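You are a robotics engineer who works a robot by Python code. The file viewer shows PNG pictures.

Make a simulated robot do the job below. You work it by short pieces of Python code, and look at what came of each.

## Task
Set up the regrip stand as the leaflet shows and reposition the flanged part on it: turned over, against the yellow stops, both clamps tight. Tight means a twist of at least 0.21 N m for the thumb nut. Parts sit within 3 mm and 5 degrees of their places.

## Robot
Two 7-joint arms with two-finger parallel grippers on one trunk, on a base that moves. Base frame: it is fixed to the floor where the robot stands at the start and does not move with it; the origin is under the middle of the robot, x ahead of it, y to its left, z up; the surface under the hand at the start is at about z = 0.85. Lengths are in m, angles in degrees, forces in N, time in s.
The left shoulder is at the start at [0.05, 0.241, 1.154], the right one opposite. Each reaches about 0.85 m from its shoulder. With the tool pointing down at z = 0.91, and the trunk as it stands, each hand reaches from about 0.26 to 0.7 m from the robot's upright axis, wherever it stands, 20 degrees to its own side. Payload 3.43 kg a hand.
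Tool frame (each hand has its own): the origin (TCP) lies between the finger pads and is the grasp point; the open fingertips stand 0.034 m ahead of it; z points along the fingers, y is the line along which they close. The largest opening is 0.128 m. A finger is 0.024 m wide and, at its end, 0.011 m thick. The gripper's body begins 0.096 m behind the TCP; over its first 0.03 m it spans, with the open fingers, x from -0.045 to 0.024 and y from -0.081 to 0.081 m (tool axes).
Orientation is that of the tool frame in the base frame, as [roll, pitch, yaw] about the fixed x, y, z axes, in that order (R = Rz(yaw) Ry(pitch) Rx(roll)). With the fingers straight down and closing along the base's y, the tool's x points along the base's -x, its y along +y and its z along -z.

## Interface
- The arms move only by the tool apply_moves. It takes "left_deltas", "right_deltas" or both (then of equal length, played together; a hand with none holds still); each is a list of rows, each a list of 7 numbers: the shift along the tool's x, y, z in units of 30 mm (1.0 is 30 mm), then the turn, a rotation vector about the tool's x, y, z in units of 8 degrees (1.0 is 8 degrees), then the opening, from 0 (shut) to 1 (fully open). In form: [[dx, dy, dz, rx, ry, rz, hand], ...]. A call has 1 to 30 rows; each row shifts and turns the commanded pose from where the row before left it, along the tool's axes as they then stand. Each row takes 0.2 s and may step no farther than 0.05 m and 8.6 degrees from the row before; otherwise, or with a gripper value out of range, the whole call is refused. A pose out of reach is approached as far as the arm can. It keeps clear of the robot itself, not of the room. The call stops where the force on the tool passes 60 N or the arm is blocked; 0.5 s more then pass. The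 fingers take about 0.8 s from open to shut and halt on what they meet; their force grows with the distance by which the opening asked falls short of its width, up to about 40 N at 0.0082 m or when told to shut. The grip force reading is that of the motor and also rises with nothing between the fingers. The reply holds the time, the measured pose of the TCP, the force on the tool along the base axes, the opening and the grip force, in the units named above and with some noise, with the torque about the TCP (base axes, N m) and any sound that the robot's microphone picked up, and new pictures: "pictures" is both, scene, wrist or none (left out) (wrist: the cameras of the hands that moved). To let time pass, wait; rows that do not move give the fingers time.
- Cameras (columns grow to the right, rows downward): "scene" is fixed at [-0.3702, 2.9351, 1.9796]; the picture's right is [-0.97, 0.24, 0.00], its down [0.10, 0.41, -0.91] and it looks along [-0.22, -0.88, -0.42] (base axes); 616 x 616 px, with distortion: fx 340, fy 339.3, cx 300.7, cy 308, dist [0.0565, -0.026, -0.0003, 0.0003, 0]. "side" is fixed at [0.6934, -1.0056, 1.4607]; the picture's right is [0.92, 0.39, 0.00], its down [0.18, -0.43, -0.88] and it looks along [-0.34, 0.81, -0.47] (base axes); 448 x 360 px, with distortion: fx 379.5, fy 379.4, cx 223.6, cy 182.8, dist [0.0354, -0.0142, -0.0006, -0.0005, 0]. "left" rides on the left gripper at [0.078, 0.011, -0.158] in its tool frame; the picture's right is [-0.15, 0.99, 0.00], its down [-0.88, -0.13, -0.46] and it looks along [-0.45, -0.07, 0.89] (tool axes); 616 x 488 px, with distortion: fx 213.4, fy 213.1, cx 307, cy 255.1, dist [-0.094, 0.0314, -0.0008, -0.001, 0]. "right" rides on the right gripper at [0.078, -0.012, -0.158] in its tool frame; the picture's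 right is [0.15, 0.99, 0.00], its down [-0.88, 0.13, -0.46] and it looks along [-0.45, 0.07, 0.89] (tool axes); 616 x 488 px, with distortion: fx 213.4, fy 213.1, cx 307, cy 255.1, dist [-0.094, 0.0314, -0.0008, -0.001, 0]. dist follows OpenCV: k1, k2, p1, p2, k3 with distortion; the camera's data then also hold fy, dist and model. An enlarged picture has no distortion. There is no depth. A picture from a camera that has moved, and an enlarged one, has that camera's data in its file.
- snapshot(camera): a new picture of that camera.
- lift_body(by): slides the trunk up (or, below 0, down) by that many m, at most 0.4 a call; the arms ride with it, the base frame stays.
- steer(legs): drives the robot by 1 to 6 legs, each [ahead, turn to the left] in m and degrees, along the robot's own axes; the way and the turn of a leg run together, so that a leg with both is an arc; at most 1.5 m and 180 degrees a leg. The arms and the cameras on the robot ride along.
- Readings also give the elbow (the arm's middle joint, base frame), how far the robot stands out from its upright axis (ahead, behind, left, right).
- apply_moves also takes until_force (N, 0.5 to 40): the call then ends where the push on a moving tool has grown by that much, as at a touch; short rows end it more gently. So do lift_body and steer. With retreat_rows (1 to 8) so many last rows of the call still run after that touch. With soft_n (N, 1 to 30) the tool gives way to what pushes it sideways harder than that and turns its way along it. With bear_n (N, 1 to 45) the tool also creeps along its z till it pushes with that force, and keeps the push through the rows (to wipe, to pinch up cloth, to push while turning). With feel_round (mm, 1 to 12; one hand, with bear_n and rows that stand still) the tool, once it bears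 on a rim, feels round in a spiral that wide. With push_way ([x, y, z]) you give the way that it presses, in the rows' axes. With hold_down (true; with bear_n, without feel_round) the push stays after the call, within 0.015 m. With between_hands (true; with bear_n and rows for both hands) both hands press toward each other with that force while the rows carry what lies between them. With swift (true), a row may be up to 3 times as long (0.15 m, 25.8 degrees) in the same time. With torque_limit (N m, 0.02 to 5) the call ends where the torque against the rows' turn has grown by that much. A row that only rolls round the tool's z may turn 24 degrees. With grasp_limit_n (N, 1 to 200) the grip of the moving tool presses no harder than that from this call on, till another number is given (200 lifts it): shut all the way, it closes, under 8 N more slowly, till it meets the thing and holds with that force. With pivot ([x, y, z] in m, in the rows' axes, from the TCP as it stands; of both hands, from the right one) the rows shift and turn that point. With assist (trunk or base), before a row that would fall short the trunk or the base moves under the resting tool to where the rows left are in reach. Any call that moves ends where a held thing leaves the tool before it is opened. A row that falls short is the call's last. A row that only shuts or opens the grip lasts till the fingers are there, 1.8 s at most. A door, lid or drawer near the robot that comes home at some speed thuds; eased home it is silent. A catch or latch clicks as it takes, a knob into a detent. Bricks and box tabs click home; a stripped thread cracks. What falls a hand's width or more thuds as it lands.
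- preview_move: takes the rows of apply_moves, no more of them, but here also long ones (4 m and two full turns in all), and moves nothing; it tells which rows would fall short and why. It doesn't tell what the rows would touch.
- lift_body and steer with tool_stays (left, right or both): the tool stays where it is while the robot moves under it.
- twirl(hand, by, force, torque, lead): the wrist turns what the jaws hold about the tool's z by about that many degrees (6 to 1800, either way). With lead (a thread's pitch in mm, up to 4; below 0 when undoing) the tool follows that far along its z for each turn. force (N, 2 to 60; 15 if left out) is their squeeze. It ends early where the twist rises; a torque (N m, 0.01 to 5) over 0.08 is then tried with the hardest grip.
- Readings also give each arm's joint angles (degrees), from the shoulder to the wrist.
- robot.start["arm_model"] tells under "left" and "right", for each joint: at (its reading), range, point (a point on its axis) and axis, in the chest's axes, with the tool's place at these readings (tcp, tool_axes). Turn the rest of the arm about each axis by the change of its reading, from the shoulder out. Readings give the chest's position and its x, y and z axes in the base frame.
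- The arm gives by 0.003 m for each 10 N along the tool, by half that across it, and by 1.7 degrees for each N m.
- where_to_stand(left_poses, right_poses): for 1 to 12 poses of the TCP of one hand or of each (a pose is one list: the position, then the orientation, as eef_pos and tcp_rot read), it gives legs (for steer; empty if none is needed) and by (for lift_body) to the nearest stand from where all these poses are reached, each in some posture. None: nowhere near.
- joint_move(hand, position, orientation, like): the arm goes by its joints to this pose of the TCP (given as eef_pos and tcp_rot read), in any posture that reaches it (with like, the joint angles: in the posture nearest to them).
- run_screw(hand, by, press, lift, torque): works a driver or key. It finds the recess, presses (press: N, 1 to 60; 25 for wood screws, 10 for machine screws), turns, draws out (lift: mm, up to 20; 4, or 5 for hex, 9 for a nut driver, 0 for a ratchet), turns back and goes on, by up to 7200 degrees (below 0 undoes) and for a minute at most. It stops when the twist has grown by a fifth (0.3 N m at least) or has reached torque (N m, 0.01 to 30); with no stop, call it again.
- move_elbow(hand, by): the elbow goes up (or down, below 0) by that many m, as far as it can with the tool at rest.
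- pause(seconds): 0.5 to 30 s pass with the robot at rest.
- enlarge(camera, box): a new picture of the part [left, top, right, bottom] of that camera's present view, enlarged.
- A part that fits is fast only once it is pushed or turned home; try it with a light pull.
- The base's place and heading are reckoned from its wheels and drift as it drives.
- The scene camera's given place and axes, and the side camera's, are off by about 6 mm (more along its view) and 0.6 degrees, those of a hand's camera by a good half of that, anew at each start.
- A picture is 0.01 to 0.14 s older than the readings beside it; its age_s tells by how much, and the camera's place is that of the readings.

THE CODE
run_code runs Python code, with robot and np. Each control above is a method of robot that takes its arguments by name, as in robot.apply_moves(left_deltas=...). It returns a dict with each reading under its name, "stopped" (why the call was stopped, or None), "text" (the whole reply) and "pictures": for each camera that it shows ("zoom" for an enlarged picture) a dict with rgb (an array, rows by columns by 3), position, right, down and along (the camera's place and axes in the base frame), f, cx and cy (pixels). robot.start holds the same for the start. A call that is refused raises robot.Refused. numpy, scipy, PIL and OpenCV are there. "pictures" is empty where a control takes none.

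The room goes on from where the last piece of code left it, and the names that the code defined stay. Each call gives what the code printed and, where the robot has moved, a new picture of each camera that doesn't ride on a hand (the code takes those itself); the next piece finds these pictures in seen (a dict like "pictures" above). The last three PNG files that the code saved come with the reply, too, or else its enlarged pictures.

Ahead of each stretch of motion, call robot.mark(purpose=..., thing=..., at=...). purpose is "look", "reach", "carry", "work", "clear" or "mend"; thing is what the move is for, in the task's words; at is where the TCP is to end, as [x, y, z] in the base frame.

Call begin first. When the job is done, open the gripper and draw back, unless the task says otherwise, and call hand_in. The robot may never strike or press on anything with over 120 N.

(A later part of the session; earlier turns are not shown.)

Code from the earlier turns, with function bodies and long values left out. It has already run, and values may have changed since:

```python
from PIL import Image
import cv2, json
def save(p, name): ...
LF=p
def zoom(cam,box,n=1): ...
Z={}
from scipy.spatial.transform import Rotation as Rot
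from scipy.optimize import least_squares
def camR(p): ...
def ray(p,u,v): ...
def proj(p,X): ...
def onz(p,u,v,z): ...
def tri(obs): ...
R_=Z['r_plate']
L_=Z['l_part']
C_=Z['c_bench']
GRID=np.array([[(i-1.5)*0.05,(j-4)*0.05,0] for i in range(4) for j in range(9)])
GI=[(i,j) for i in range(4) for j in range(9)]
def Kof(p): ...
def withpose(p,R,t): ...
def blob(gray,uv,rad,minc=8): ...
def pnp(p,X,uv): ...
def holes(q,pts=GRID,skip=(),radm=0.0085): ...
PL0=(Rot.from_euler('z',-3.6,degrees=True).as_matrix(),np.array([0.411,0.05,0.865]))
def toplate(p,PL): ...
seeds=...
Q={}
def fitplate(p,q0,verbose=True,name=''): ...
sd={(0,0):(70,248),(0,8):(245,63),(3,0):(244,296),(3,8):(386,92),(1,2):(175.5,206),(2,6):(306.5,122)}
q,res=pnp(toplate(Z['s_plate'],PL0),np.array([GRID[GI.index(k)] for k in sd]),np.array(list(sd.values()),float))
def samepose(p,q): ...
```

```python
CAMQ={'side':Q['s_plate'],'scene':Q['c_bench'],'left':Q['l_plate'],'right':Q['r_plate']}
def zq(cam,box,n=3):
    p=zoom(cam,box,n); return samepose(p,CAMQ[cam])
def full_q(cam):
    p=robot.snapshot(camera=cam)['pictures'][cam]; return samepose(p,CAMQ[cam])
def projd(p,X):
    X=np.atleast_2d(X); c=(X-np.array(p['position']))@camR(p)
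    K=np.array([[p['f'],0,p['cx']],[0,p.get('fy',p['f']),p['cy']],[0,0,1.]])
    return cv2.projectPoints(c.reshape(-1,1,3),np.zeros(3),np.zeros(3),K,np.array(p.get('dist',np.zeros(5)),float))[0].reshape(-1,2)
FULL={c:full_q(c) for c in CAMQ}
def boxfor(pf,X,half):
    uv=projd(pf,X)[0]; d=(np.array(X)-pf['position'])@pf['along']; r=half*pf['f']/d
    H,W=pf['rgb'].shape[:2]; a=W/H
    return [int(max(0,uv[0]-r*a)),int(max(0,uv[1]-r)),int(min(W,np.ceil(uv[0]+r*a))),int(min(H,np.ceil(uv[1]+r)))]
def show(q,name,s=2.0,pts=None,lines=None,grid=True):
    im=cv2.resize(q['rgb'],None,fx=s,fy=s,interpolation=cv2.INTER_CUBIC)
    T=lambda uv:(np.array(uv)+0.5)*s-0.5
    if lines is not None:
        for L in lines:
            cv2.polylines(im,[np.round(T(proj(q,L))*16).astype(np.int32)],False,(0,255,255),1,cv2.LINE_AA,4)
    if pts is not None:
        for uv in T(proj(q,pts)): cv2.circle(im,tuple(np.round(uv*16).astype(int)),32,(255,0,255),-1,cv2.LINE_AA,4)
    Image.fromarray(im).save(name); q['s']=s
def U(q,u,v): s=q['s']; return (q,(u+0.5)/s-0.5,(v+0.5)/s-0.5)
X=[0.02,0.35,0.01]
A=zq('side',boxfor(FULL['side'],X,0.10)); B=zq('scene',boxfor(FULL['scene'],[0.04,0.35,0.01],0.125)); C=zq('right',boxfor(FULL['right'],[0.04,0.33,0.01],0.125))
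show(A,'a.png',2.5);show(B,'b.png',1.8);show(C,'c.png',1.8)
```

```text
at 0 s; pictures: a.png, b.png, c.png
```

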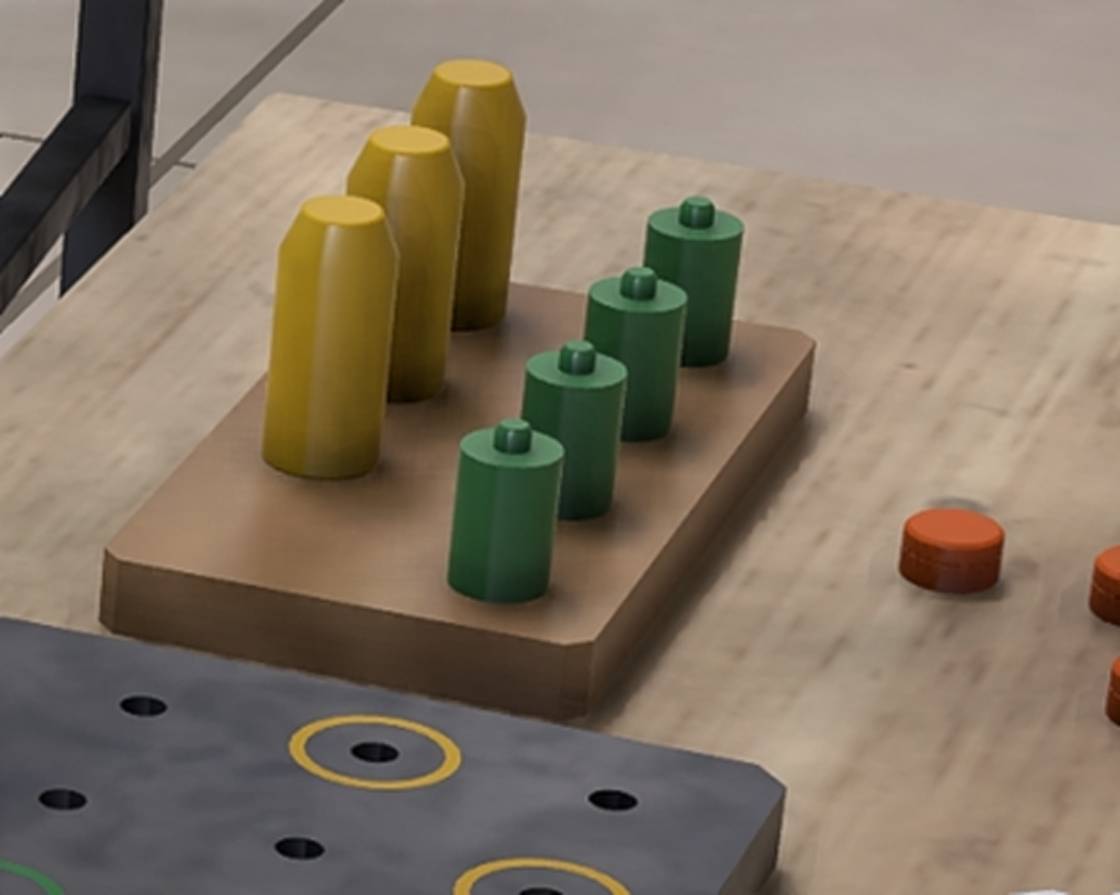

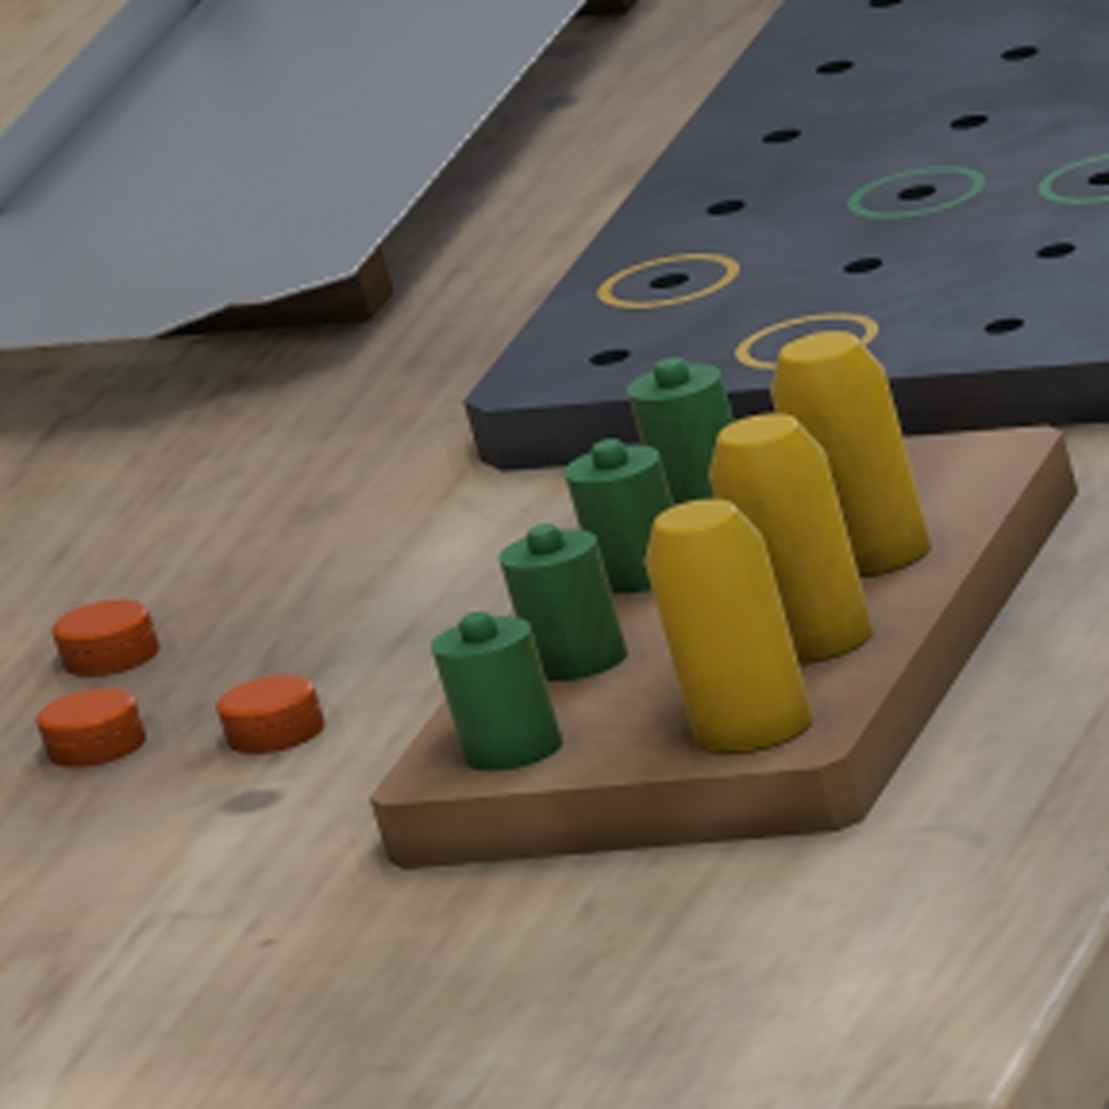

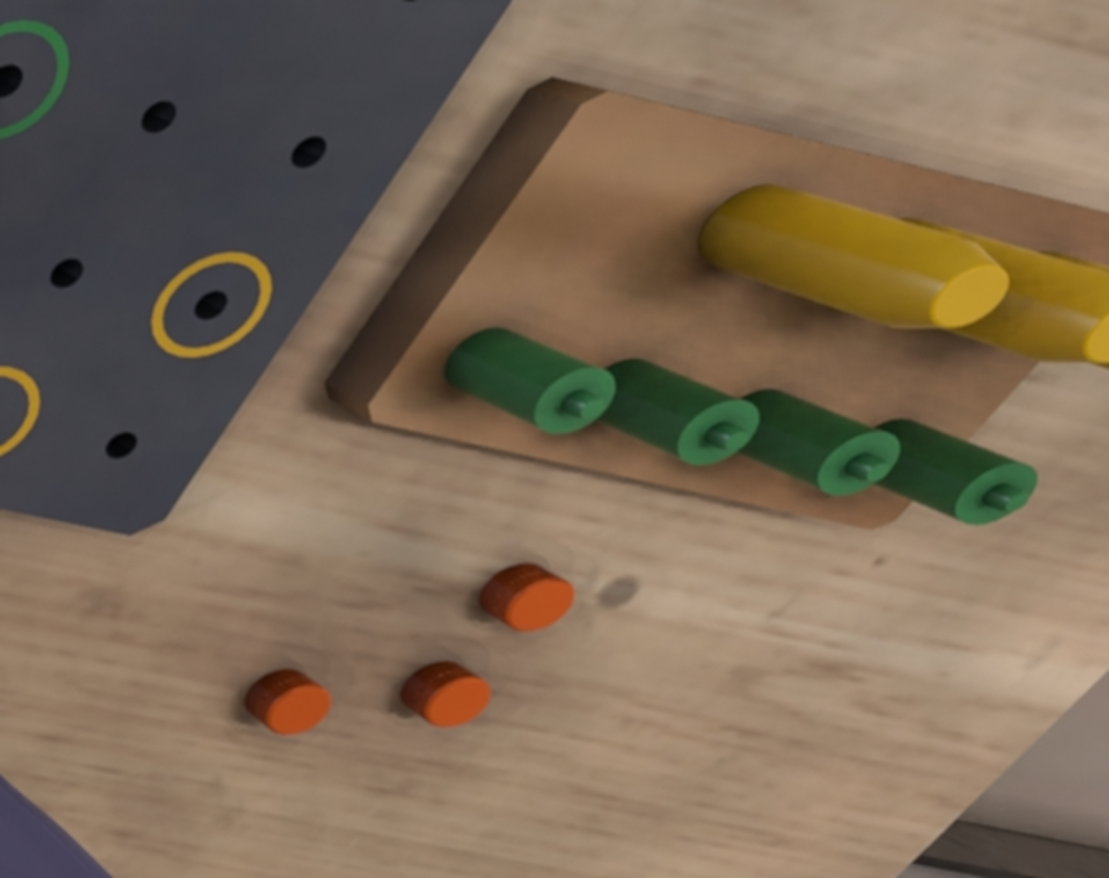

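```python
print('green shoulder centres')
for a,b,c in [((512,447),(676,383),(575,398)),((576,368),(614,464),(718,430)),((637,294),(549,550),(859,461)),((695,223),(483,638),(996,493))]:
    print(tri([U(A,*a),U(B,*b),U(C,*c)]))
print('green tips')
for a,b in [((513,424),(671,362)),((577,345),(608,443)),((639,271),(543,528)),((697,201),(477,617))]:
    print(tri([U(A,*a),U(B,*b)]))
print('yellow tops')
print(tri([U(A,343,209),U(B,818,348),U(C,969,296)]))
print(tri([U(A,410,139),U(B,757,430)]));print(tri([U(A,473,72),U(B,693,516)]))
print('caps')
print(tri([U(A,953,526),U(B,267,694),U(C,535,603)]))
print(tri([U(B,88,707),U(C,452,699)]));print(tri([U(B,102,618),U(C,294,707)]))
print('rack top corners', tri([U(A,104,548),U(B,1063,434)]), tri([U(A,595,640),U(C,369,405)]))
print('rack bottom',tri([U(A,588,712),U(C,327,386)]))
def dia(q,X,px): return px/q['s']*((np.array(X)-q['position'])@q['along'])/q['f']
print('green d',dia(A,[0.05,0.29,0.03],104),'yellow d',dia(A,[0,0.33,0.03],118),'cap',dia(A,[0.12,0.35,0],102),'hole',dia(A,[0.075,0.2,0],49),'nib',dia(A,[0.05,0.29,0.03],37))
print('green base',onz(*U(A,500,578),0.0), 'yellow base',onz(*U(A,321,453),0.0))
```

```text
green shoulder centres
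(array([0.0226, 0.2956, 0.0316]), [0.6, 0.4, 0.2])
(array([0.0226, 0.3453, 0.0318]), [0.6, 0.4, 0.2])
(array([0.0226, 0.3956, 0.0316]), [0.5, 0.3, 0.2])
(array([0.0227, 0.4454, 0.0316]), [0.4, 0.5, 0.2])
green tips
(array([0.0227, 0.2947, 0.0373]), [0.4, 0.4])
(array([0.0227, 0.3447, 0.0375]), [0.3, 0.3])
(array([0.0229, 0.3947, 0.0375]), [0.3, 0.3])
(array([0.0227, 0.445 , 0.0372]), [0.4, 0.4])
yellow tops
(array([-0.033 ,  0.3456,  0.0596]), [0.3, 0.2, 0.1])
(array([-0.0329,  0.3953,  0.0597]), [0.3, 0.3])
(array([-0.0328,  0.4454,  0.0598]), [0.1, 0.1])
caps
(array([ 0.102 ,  0.3838, -0.0067]), [0.9, 0.4, 0.7])
(array([ 0.1443,  0.382 , -0.0073]), [0.2, 0.2])
(array([ 0.1595,  0.3281, -0.0073]), [0.2, 0.2])
rack top corners (array([-0.0601,  0.2756, -0.0006]), [0.2, 0.2]) (array([ 0.048 ,  0.2771, -0.0031]), [2.7, 2.7])
rack bottom (array([ 0.0485,  0.2767, -0.0197]), [2.5, 2.5])
green d 0.022206145496013765 yellow d 0.026109044623394508 cap 0.02228347195437902 hole 0.009970722935394345 nib 0.007900263301466436
green base [0.023  0.2978 0.    ] yellow base [-0.0333  0.3475  0.    ]
at 0 s; pictures: none, as the robot has not moved
```

```python
A=zq('side',boxfor(FULL['side'],[0.02,-0.37,0.0],0.125)); B=zq('scene',boxfor(FULL['scene'],[0.02,-0.37,0.0],0.13)); C=zq('right',boxfor(FULL['right'],[0.02,-0.38,0.0],0.13))
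show(A,'a.png',2.5);show(B,'b.png',1.8);show(C,'c.png',1.8)
```

```text
at 0 s; pictures: a.png, b.png, c.png
```

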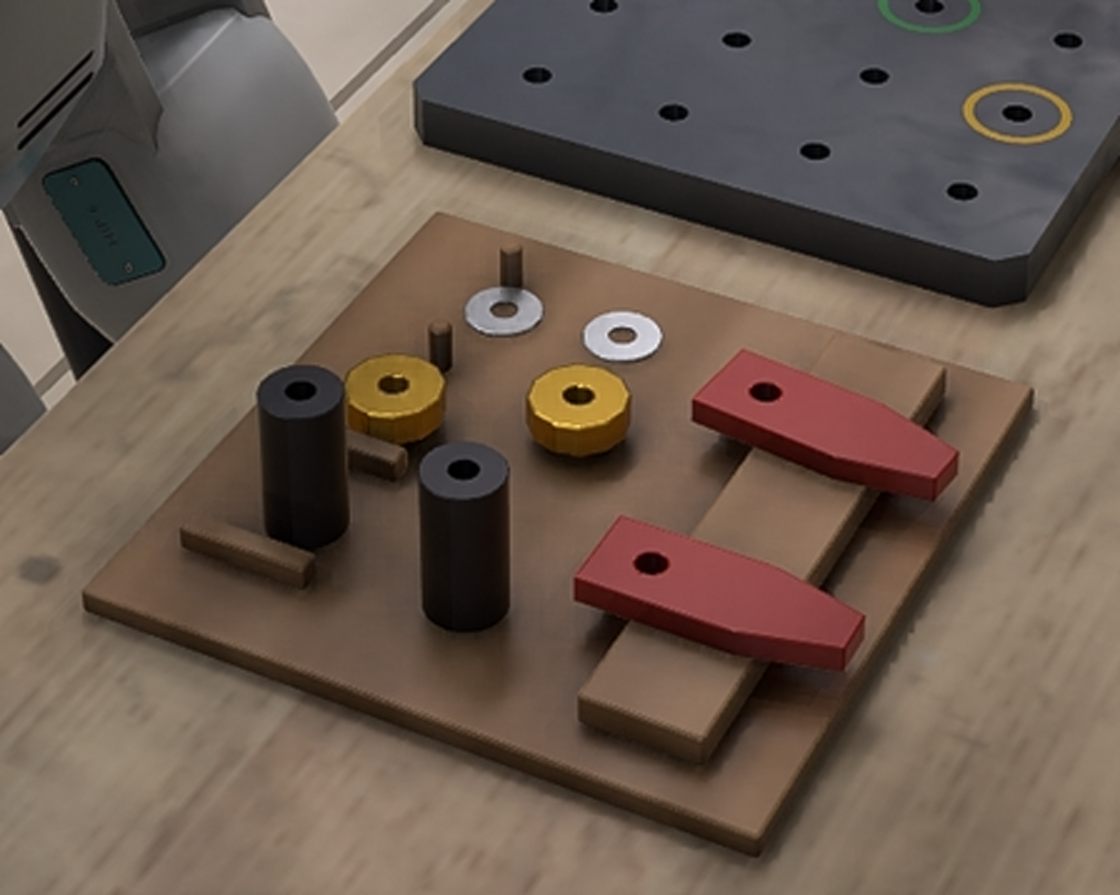

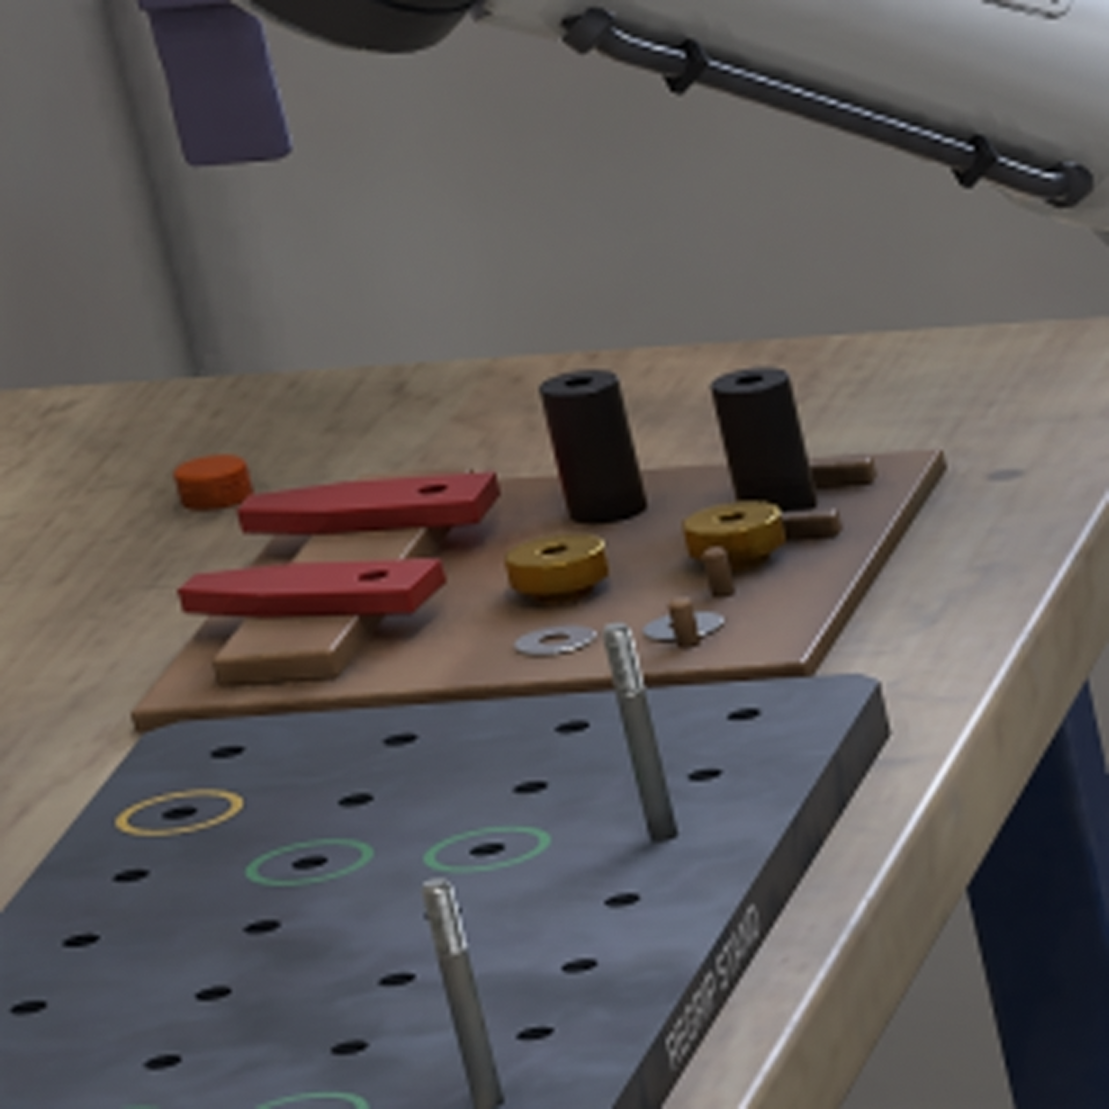

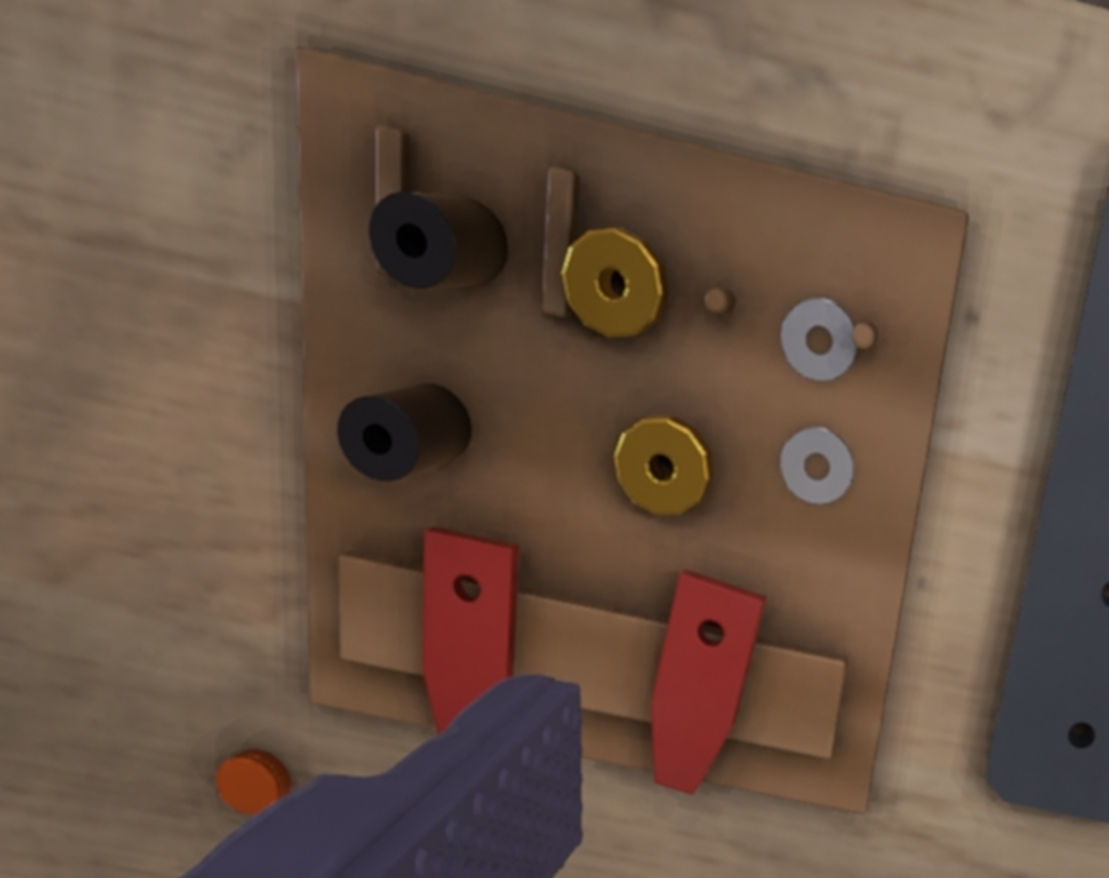

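```python
M={}
for n,a,b,c in [('sleeve1',(300,390),(750,380),(412,240)),('sleeve2',(463,469),(578,381),(377,438)),('nut1',(394,384),(732,516),(612,283)),('nut2',(578,394),(555,549),(661,467)),
 ('wash1',(504,309),(683,626),(819,339)),('wash2',(622,335),(556,640),(817,466)),('strap1hole',(651,563),(433,488),(467,587)),('strap2hole',(766,391),(373,575),(711,632)),
 ('peg1',(511,249),(681,601),(863,335)),('peg2',(440,327),(715,551),(716,300)),('tray0',(83,596),(941,452),(299,48)),('tray1',(438,212),(803,664),(968,212)),('tray2',(1033,389),(133,717),(866,810)),
 ('s2 c1',(743,350),(409,589),(765,598)),('s2 c2',(693,399),(440,559),(683,571)),('s2 t1',(958,452),(179,592),(693,795)),('s2 t2',(935,481),(193,573),(655,783)),
 ('s1 c1',(621,516),(483,497),(519,546)),('s1 c2',(574,574),(496,474),(427,528))]:
    X,e=tri([U(A,*a),U(B,*b),U(C,*c)]);M[n]=X;print(n,X,e)
print('cap4',tri([U(B,212,469),U(C,248,785)]))
print('s1 tip',onz(*U(A,864,617),M['s1 c1'][2]),onz(*U(A,845,650),M['s1 c1'][2]))
print('dia sleeve',dia(A,M['sleeve2'],90),dia(A,M['sleeve2'],33),'nut',dia(A,M['nut2'],104),dia(A,M['nut2'],31),'wash',dia(A,M['wash2'],79),dia(A,M['wash2'],29),'strap hole',dia(A,M['strap1hole'],35))
def zalong(q,u,v,xy):
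    o,d=ray(*U(q,u,v)); t=((np.array(xy[:2])-o[:2])@d[:2])/(d[:2]@d[:2]); return o+t*d
print('stud top',zalong(B,618,628,[-0.075,-0.1]),zalong(B,436,883,[-0.075,0.1]),'thread end',zalong(B,631,693,[-0.075,-0.1]),'d',dia(B,[-0.075,0.1,0.03],30))
print('strap bottom',zalong(A,574,601,M['s1 c2']),'tray bottom',zalong(A,84,611,M['tray0']))
print('nut knurl bottom',zalong(A,527,428,M['nut2']-0.015*A['right']))
for n,a,c in [('rail1 a',(182,527),(377,126)),('rail2 b',(405,448),(565,317)),('bar',(579,697),(340,556)),('bar2',(945,367),(830,757))]:
    print(n,tri([U(A,*a),U(C,*c)]))
zr=-0.006
for uv in [(377,126),(402,128),(550,168),(574,170),(542,313),(565,317)]: print(onz(*U(C,*uv),zr))
```

```text
sleeve1 [-0.0345 -0.4183  0.035 ] [0.1, 0.3, 0.3]
sleeve2 [ 0.0206 -0.4277  0.0353] [0.1, 0.2, 0.1]
nut1 [-0.0333 -0.3709  0.005 ] [0.4, 0.6, 0.2]
nut2 [ 0.0159 -0.3515  0.005 ] [0.2, 0.5, 0.4]
wash1 [-0.0302 -0.3091 -0.0088] [0.3, 0.2, 0.2]
wash2 [ 0.0072 -0.3044 -0.0089] [0.2, 0.5, 0.4]
strap1hole [ 0.0667 -0.4098  0.0081] [0.3, 0.4, 0.2]
strap2hole [ 0.0644 -0.3296  0.0081] [0.2, 0.3, 0.0]
peg1 [-0.0351 -0.2952  0.0037] [0.7, 0.8, 0.5]
peg2 [-0.0352 -0.3401  0.0041] [0.5, 0.6, 0.3]
tray0 [-0.0741 -0.4694 -0.0121] [0.4, 0.5, 0.4]
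tray1 [-0.0745 -0.2703 -0.0109] [0.5, 0.4, 0.2]
tray2 [ 0.1239 -0.2697 -0.012 ] [0.3, 0.1, 0.2]
s2 c1 [ 0.0499 -0.3139  0.0075] [0.8, 0.8, 0.5]
s2 c2 [ 0.047  -0.3411  0.0075] [0.4, 0.4, 0.4]
s2 t1 [ 0.1228 -0.3297  0.0073] [0.3, 0.5, 0.7]
s2 t2 [ 0.1216 -0.3436  0.0077] [0.6, 0.4, 0.5]
s1 c1 [ 0.0495 -0.395   0.0076] [1.7, 2.6, 1.4]
s1 c2 [ 0.0505 -0.4228  0.0075] [0.2, 0.3, 0.3]
cap4 (array([ 0.1595, -0.4904, -0.0072]), [0.4, 0.4])
s1 tip [ 0.1248 -0.4035  0.0076] [ 0.1251 -0.4172  0.0076]
dia sleeve 0.0235164161488472 0.008622685921243973 nut 0.02955179805186445 0.008808709034690365 wash 0.023564995594629153 0.008650441420813233 strap hole 0.009230969037855433
stud top [-0.0759 -0.1003  0.0666] [-0.0754  0.0999  0.0671] thread end [-0.0753 -0.1001  0.046 ] d 0.008417214314946905
strap bottom [ 0.0506 -0.4227 -0.0014] tray bottom [-0.0741 -0.4695 -0.0178]
nut knurl bottom [ 0.0031 -0.358  -0.007 ]
rail1 a (array([-0.0591, -0.443 , -0.0029]), [0.2, 0.2])
rail2 b (array([-0.0204, -0.3863, -0.0025]), [0.4, 0.4])
bar (array([ 0.068 , -0.4544, -0.0013]), [0.1, 0.1])
bar2 (array([ 0.1022, -0.2851, -0.0009]), [0.1, 0.1])
[-0.0592 -0.4443 -0.006 ]
[-0.0603 -0.4371 -0.006 ]
[-0.0593 -0.394  -0.006 ]
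[-0.0603 -0.3869 -0.006 ]
[-0.0193 -0.3942 -0.006 ]
[-0.0197 -0.3871 -0.006 ]
at 0 s; pictures: none, as the robot has not moved
```

```python
A=zq('side',boxfor(FULL['side'],[0.21,-0.03,0.01],0.14)); B=zq('scene',boxfor(FULL['scene'],[0.21,0.02,0.01],0.15)); C=zq('right',boxfor(FULL['right'],[0.2,0.0,0.0],0.17))
show(A,'a.png',2.5);show(B,'b.png',1.8);show(C,'c.png',1.8)
```

```text
at 0 s; pictures: a.png, b.png, c.png
```

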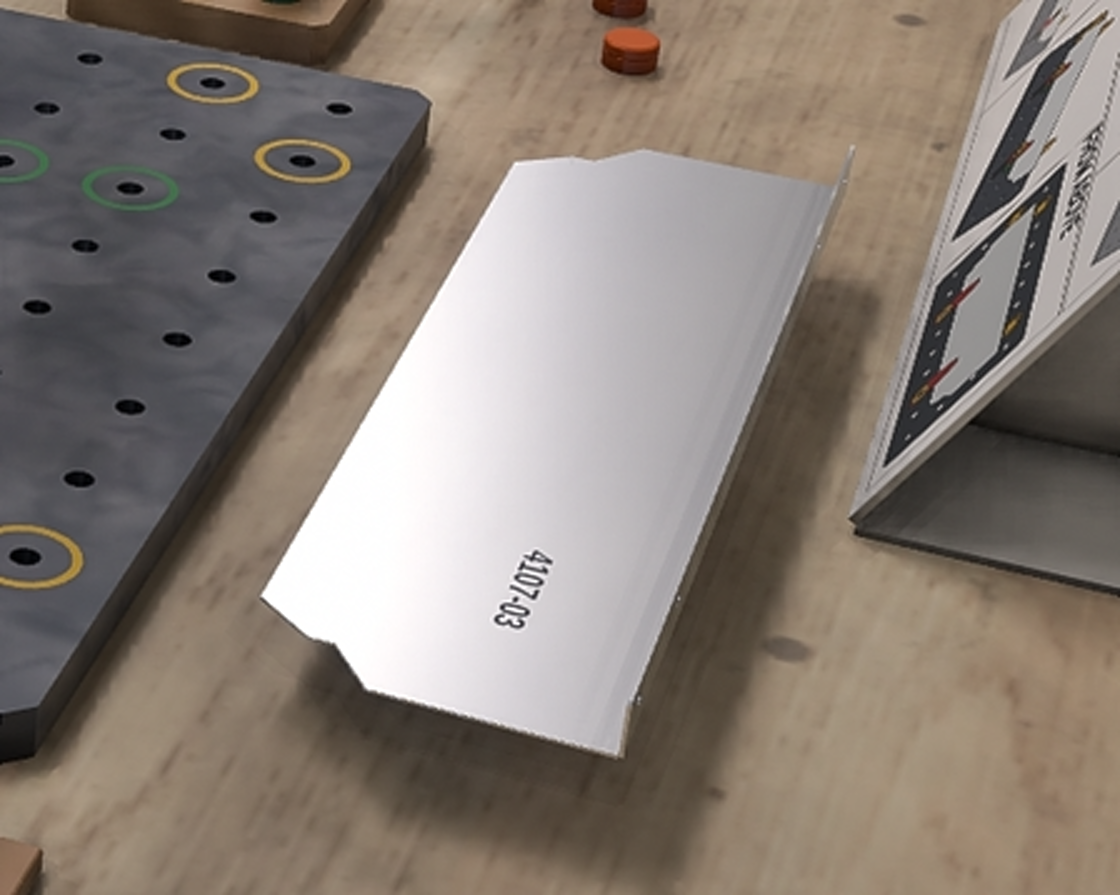

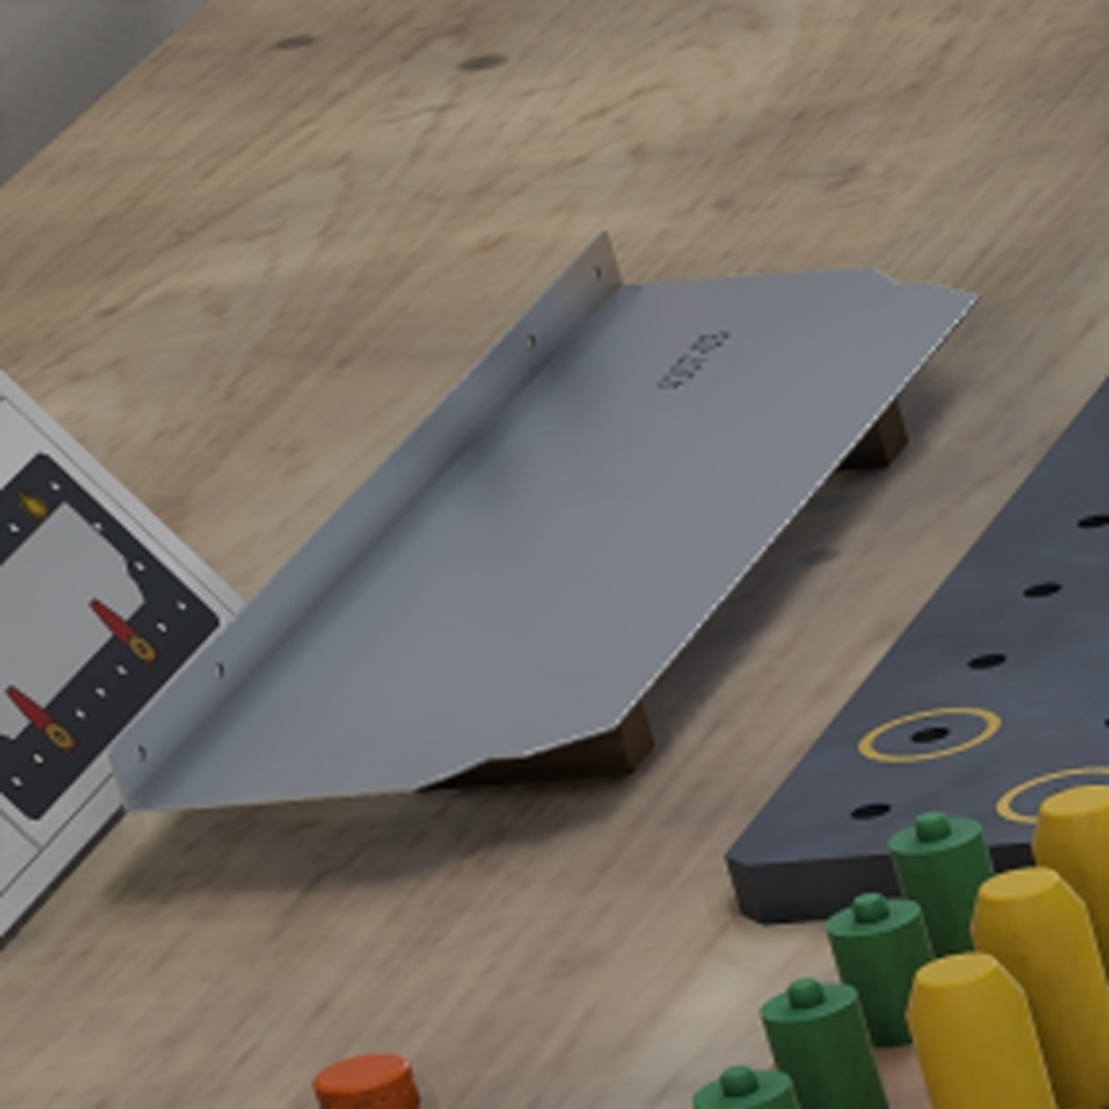

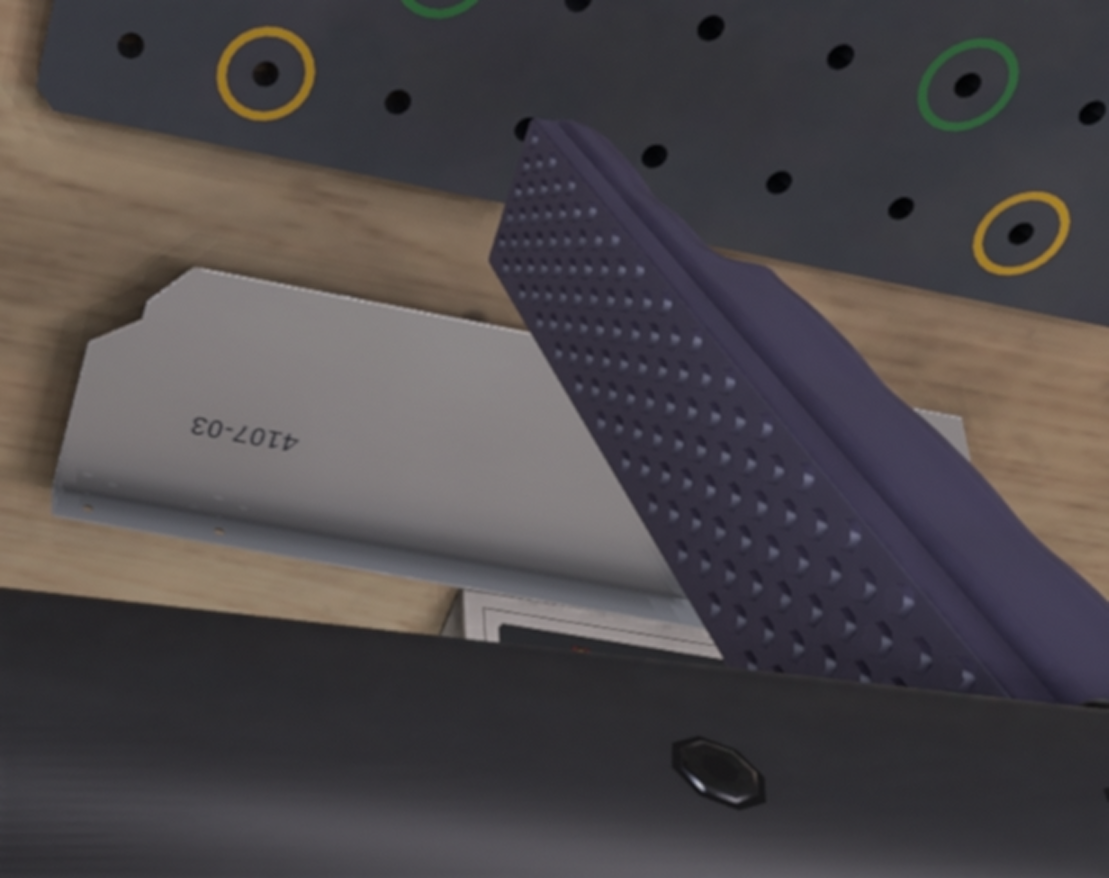

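```python
P={}
for n,obs in [('nearR',[(A,261,596),(B,977,297),(C,196,267)]),('nearL',[(A,514,162),(B,617,726),(C,962,418)]),('shR',[(A,366,689),(B,872,267),(C,88,342)]),('shL',[(A,644,150),(B,415,791)]),
 ('bendR',[(A,621,757),(B,622,286)]),('bendL',[(A,836,186),(B,128,811)]),('flR',[(A,627,703),(B,605,231),(C,52,513)]),('flL',[(A,852,146),(B,107,752)]),('leaflet corner',[(A,851,519),(C,463,590)])]:
    X,e=tri([U(*o) for o in obs]);P[n]=X;print(n,X,e)
d=P['bendL']-P['bendR'];print('len',np.linalg.norm(d),'yaw',np.degrees(np.arctan2(-d[0],d[1])))
d2=P['nearL']-P['nearR'];print('len',np.linalg.norm(d2),'yaw',np.degrees(np.arctan2(-d2[0],d2[1])))
nx=np.array([d[1],-d[0],0]);nx/=np.linalg.norm(nx)
for k in P: print(k,(P[k]-P['bendR'])@nx,(P[k]-P['bendR'])@d/np.linalg.norm(d))
for uv in [(888,465),(908,438),(634,771),(654,742)]: print('batten',onz(*U(B,*uv),-0.018))
# leaflet board
lf=samepose(LF,CAMQ['scene'])
print('leaflet lower left corner',onz(lf,400,583,-0.016))
A2=zq('side',[340,70,448,240]); show(A2,'a.png',2.0)
B2=zq('scene',[105,205,165,285]); show(B2,'b.png',1.6)
A3=zq('side',[205,50,295,145]); show(A3,'c.png',2.5)
```

```text
nearR [ 0.15   -0.1574  0.0127] [0.1, 0.2, 0.1]
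nearL [0.1497 0.1581 0.0132] [0.5, 0.8, 0.6]
shR [ 0.1899 -0.1902  0.0129] [0.1, 0.4, 0.3]
shL [0.1896 0.1901 0.0122] [0.4, 0.4]
bendR [ 0.2604 -0.19    0.0126] [0.4, 0.4]
bendL [0.2584 0.1914 0.0131] [1.1, 1.1]
flR [ 0.2601 -0.1896  0.0305] [0.3, 0.2, 0.2]
flL [0.2606 0.1898 0.0301] [0.3, 0.3]
leaflet corner [ 0.295   0.0071 -0.0129] [0.1, 0.1]
len 0.38146619643430213 yaw 0.30105548938008186
len 0.3154589042135452 yaw 0.06655287005695179
nearR -0.11023398729662064 0.03321781017482147
nearL -0.10894286876135309 0.34867407137123335
shR -0.07049222909273312 0.00020885573736957952
shL -0.06880056688190578 0.3805242933131314
bendR 0.0 0.0
bendL -4.336808689942018e-19 0.3814661964343022
flR -0.00033236626283696786 0.00040963552037177317
flL 0.0021417796434582744 0.3798180150314637
leaflet corner 0.03559919285425617 0.1969368977257651
batten [ 0.1661 -0.1032 -0.018 ]
batten [ 0.1668 -0.1242 -0.018 ]
batten [ 0.1657  0.1162 -0.018 ]
batten [ 0.1668  0.0965 -0.018 ]
leaflet lower left corner [ 0.2893  0.4274 -0.016 ]
at 0 s; pictures: a.png, b.png, c.png
```

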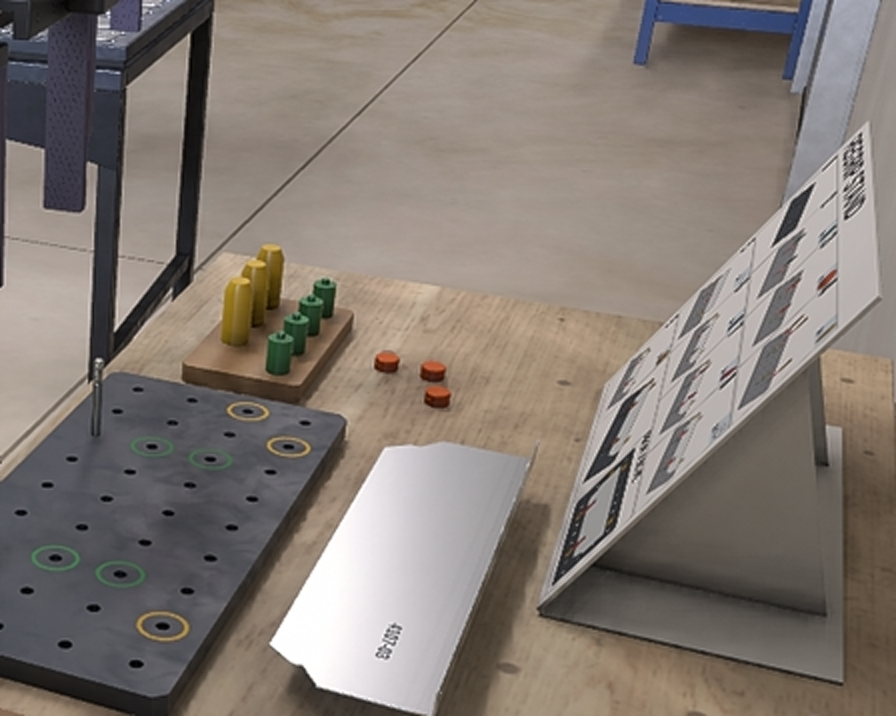

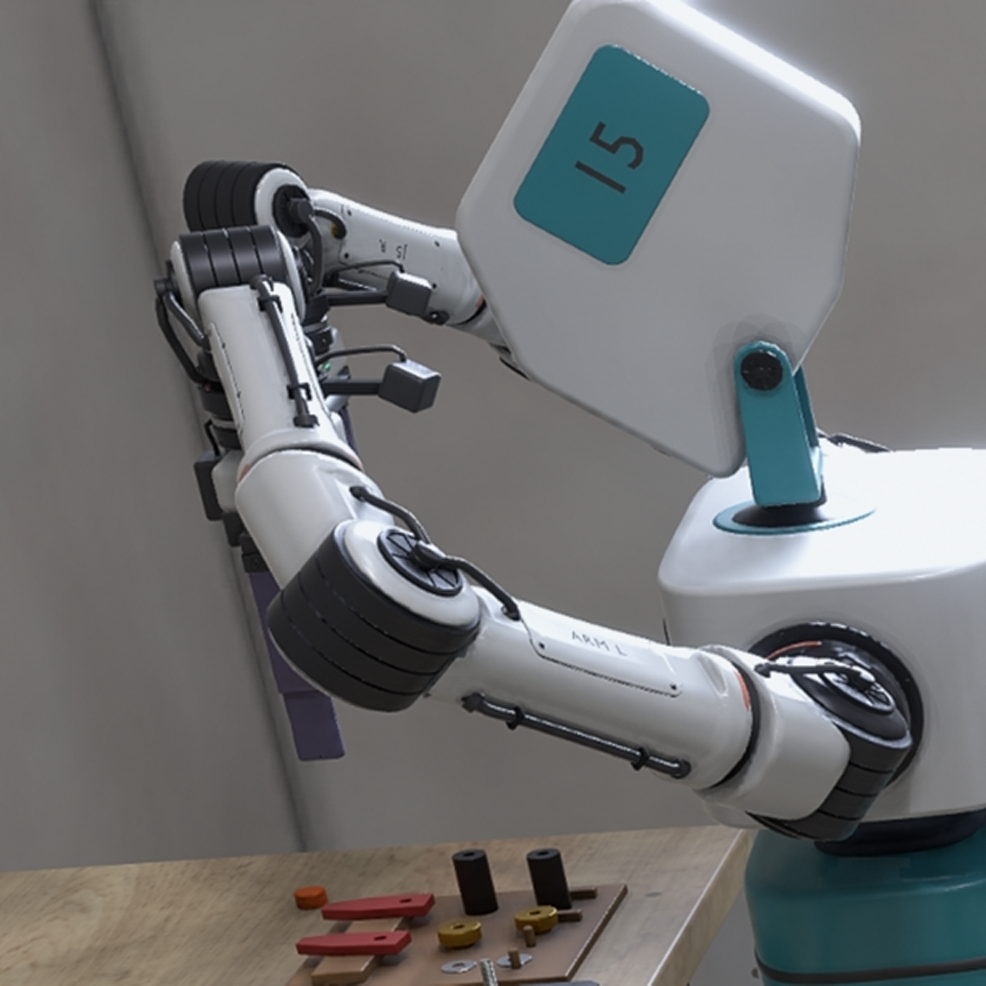

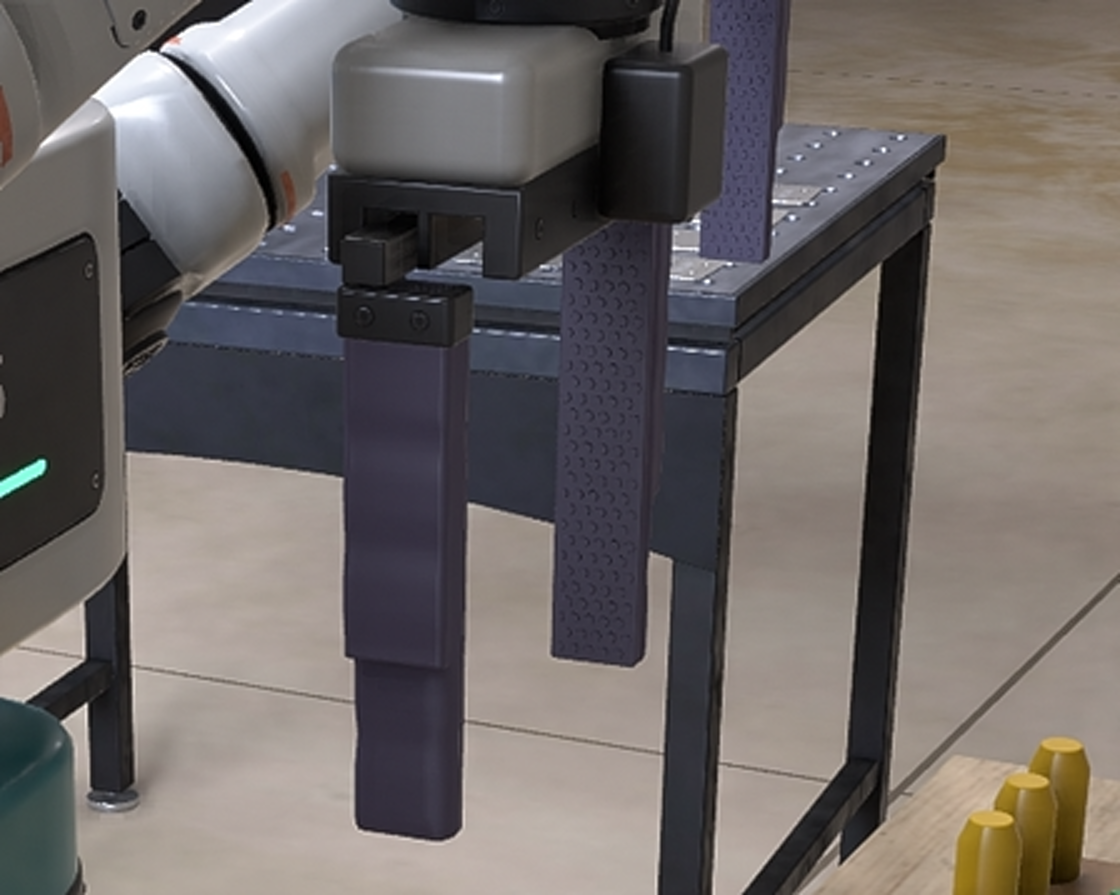

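```python
FT={}
def tile(qs,name,s=1.0,cols=None):
    ims=[cv2.resize(q['rgb'],None,fx=s,fy=s,interpolation=cv2.INTER_CUBIC) for q in qs]
    H=max(i.shape[0] for i in ims); ims=[np.pad(i,((0,H-i.shape[0]),(0,0),(0,0))) for i in ims]
    Image.fromarray(np.hstack(ims)).save(name)
FT['l-']=zq('left',[195,220,275,283]); FT['l+']=zq('left',[345,200,425,263])
FT['r-']=zq('right',[190,195,270,258]); FT['r+']=zq('right',[340,215,420,278])
tile([FT['l-'],FT['l+']],'a.png'); tile([FT['r-'],FT['r+']],'b.png')
FT['s_r']=zq('side',[215,100,275,148]); FT['s_l']=zq('side',[238,50,298,98])
tile([FT['s_r'],FT['s_l']],'c.png',1.5)
rs=[robot.snapshot(camera='left') for i in range(3)]
print(rs[0].keys()); print([r['pictures']['left']['position'] for r in rs])
```

```text
dict_keys(['stopped', 'text', 'taken', 'pictures'])
[array([0.2467, 0.1967, 1.3711]), array([0.2467, 0.1967, 1.3711]), array([0.2467, 0.1967, 1.3711])]
at 0 s; pictures: a.png, b.png, c.png
```

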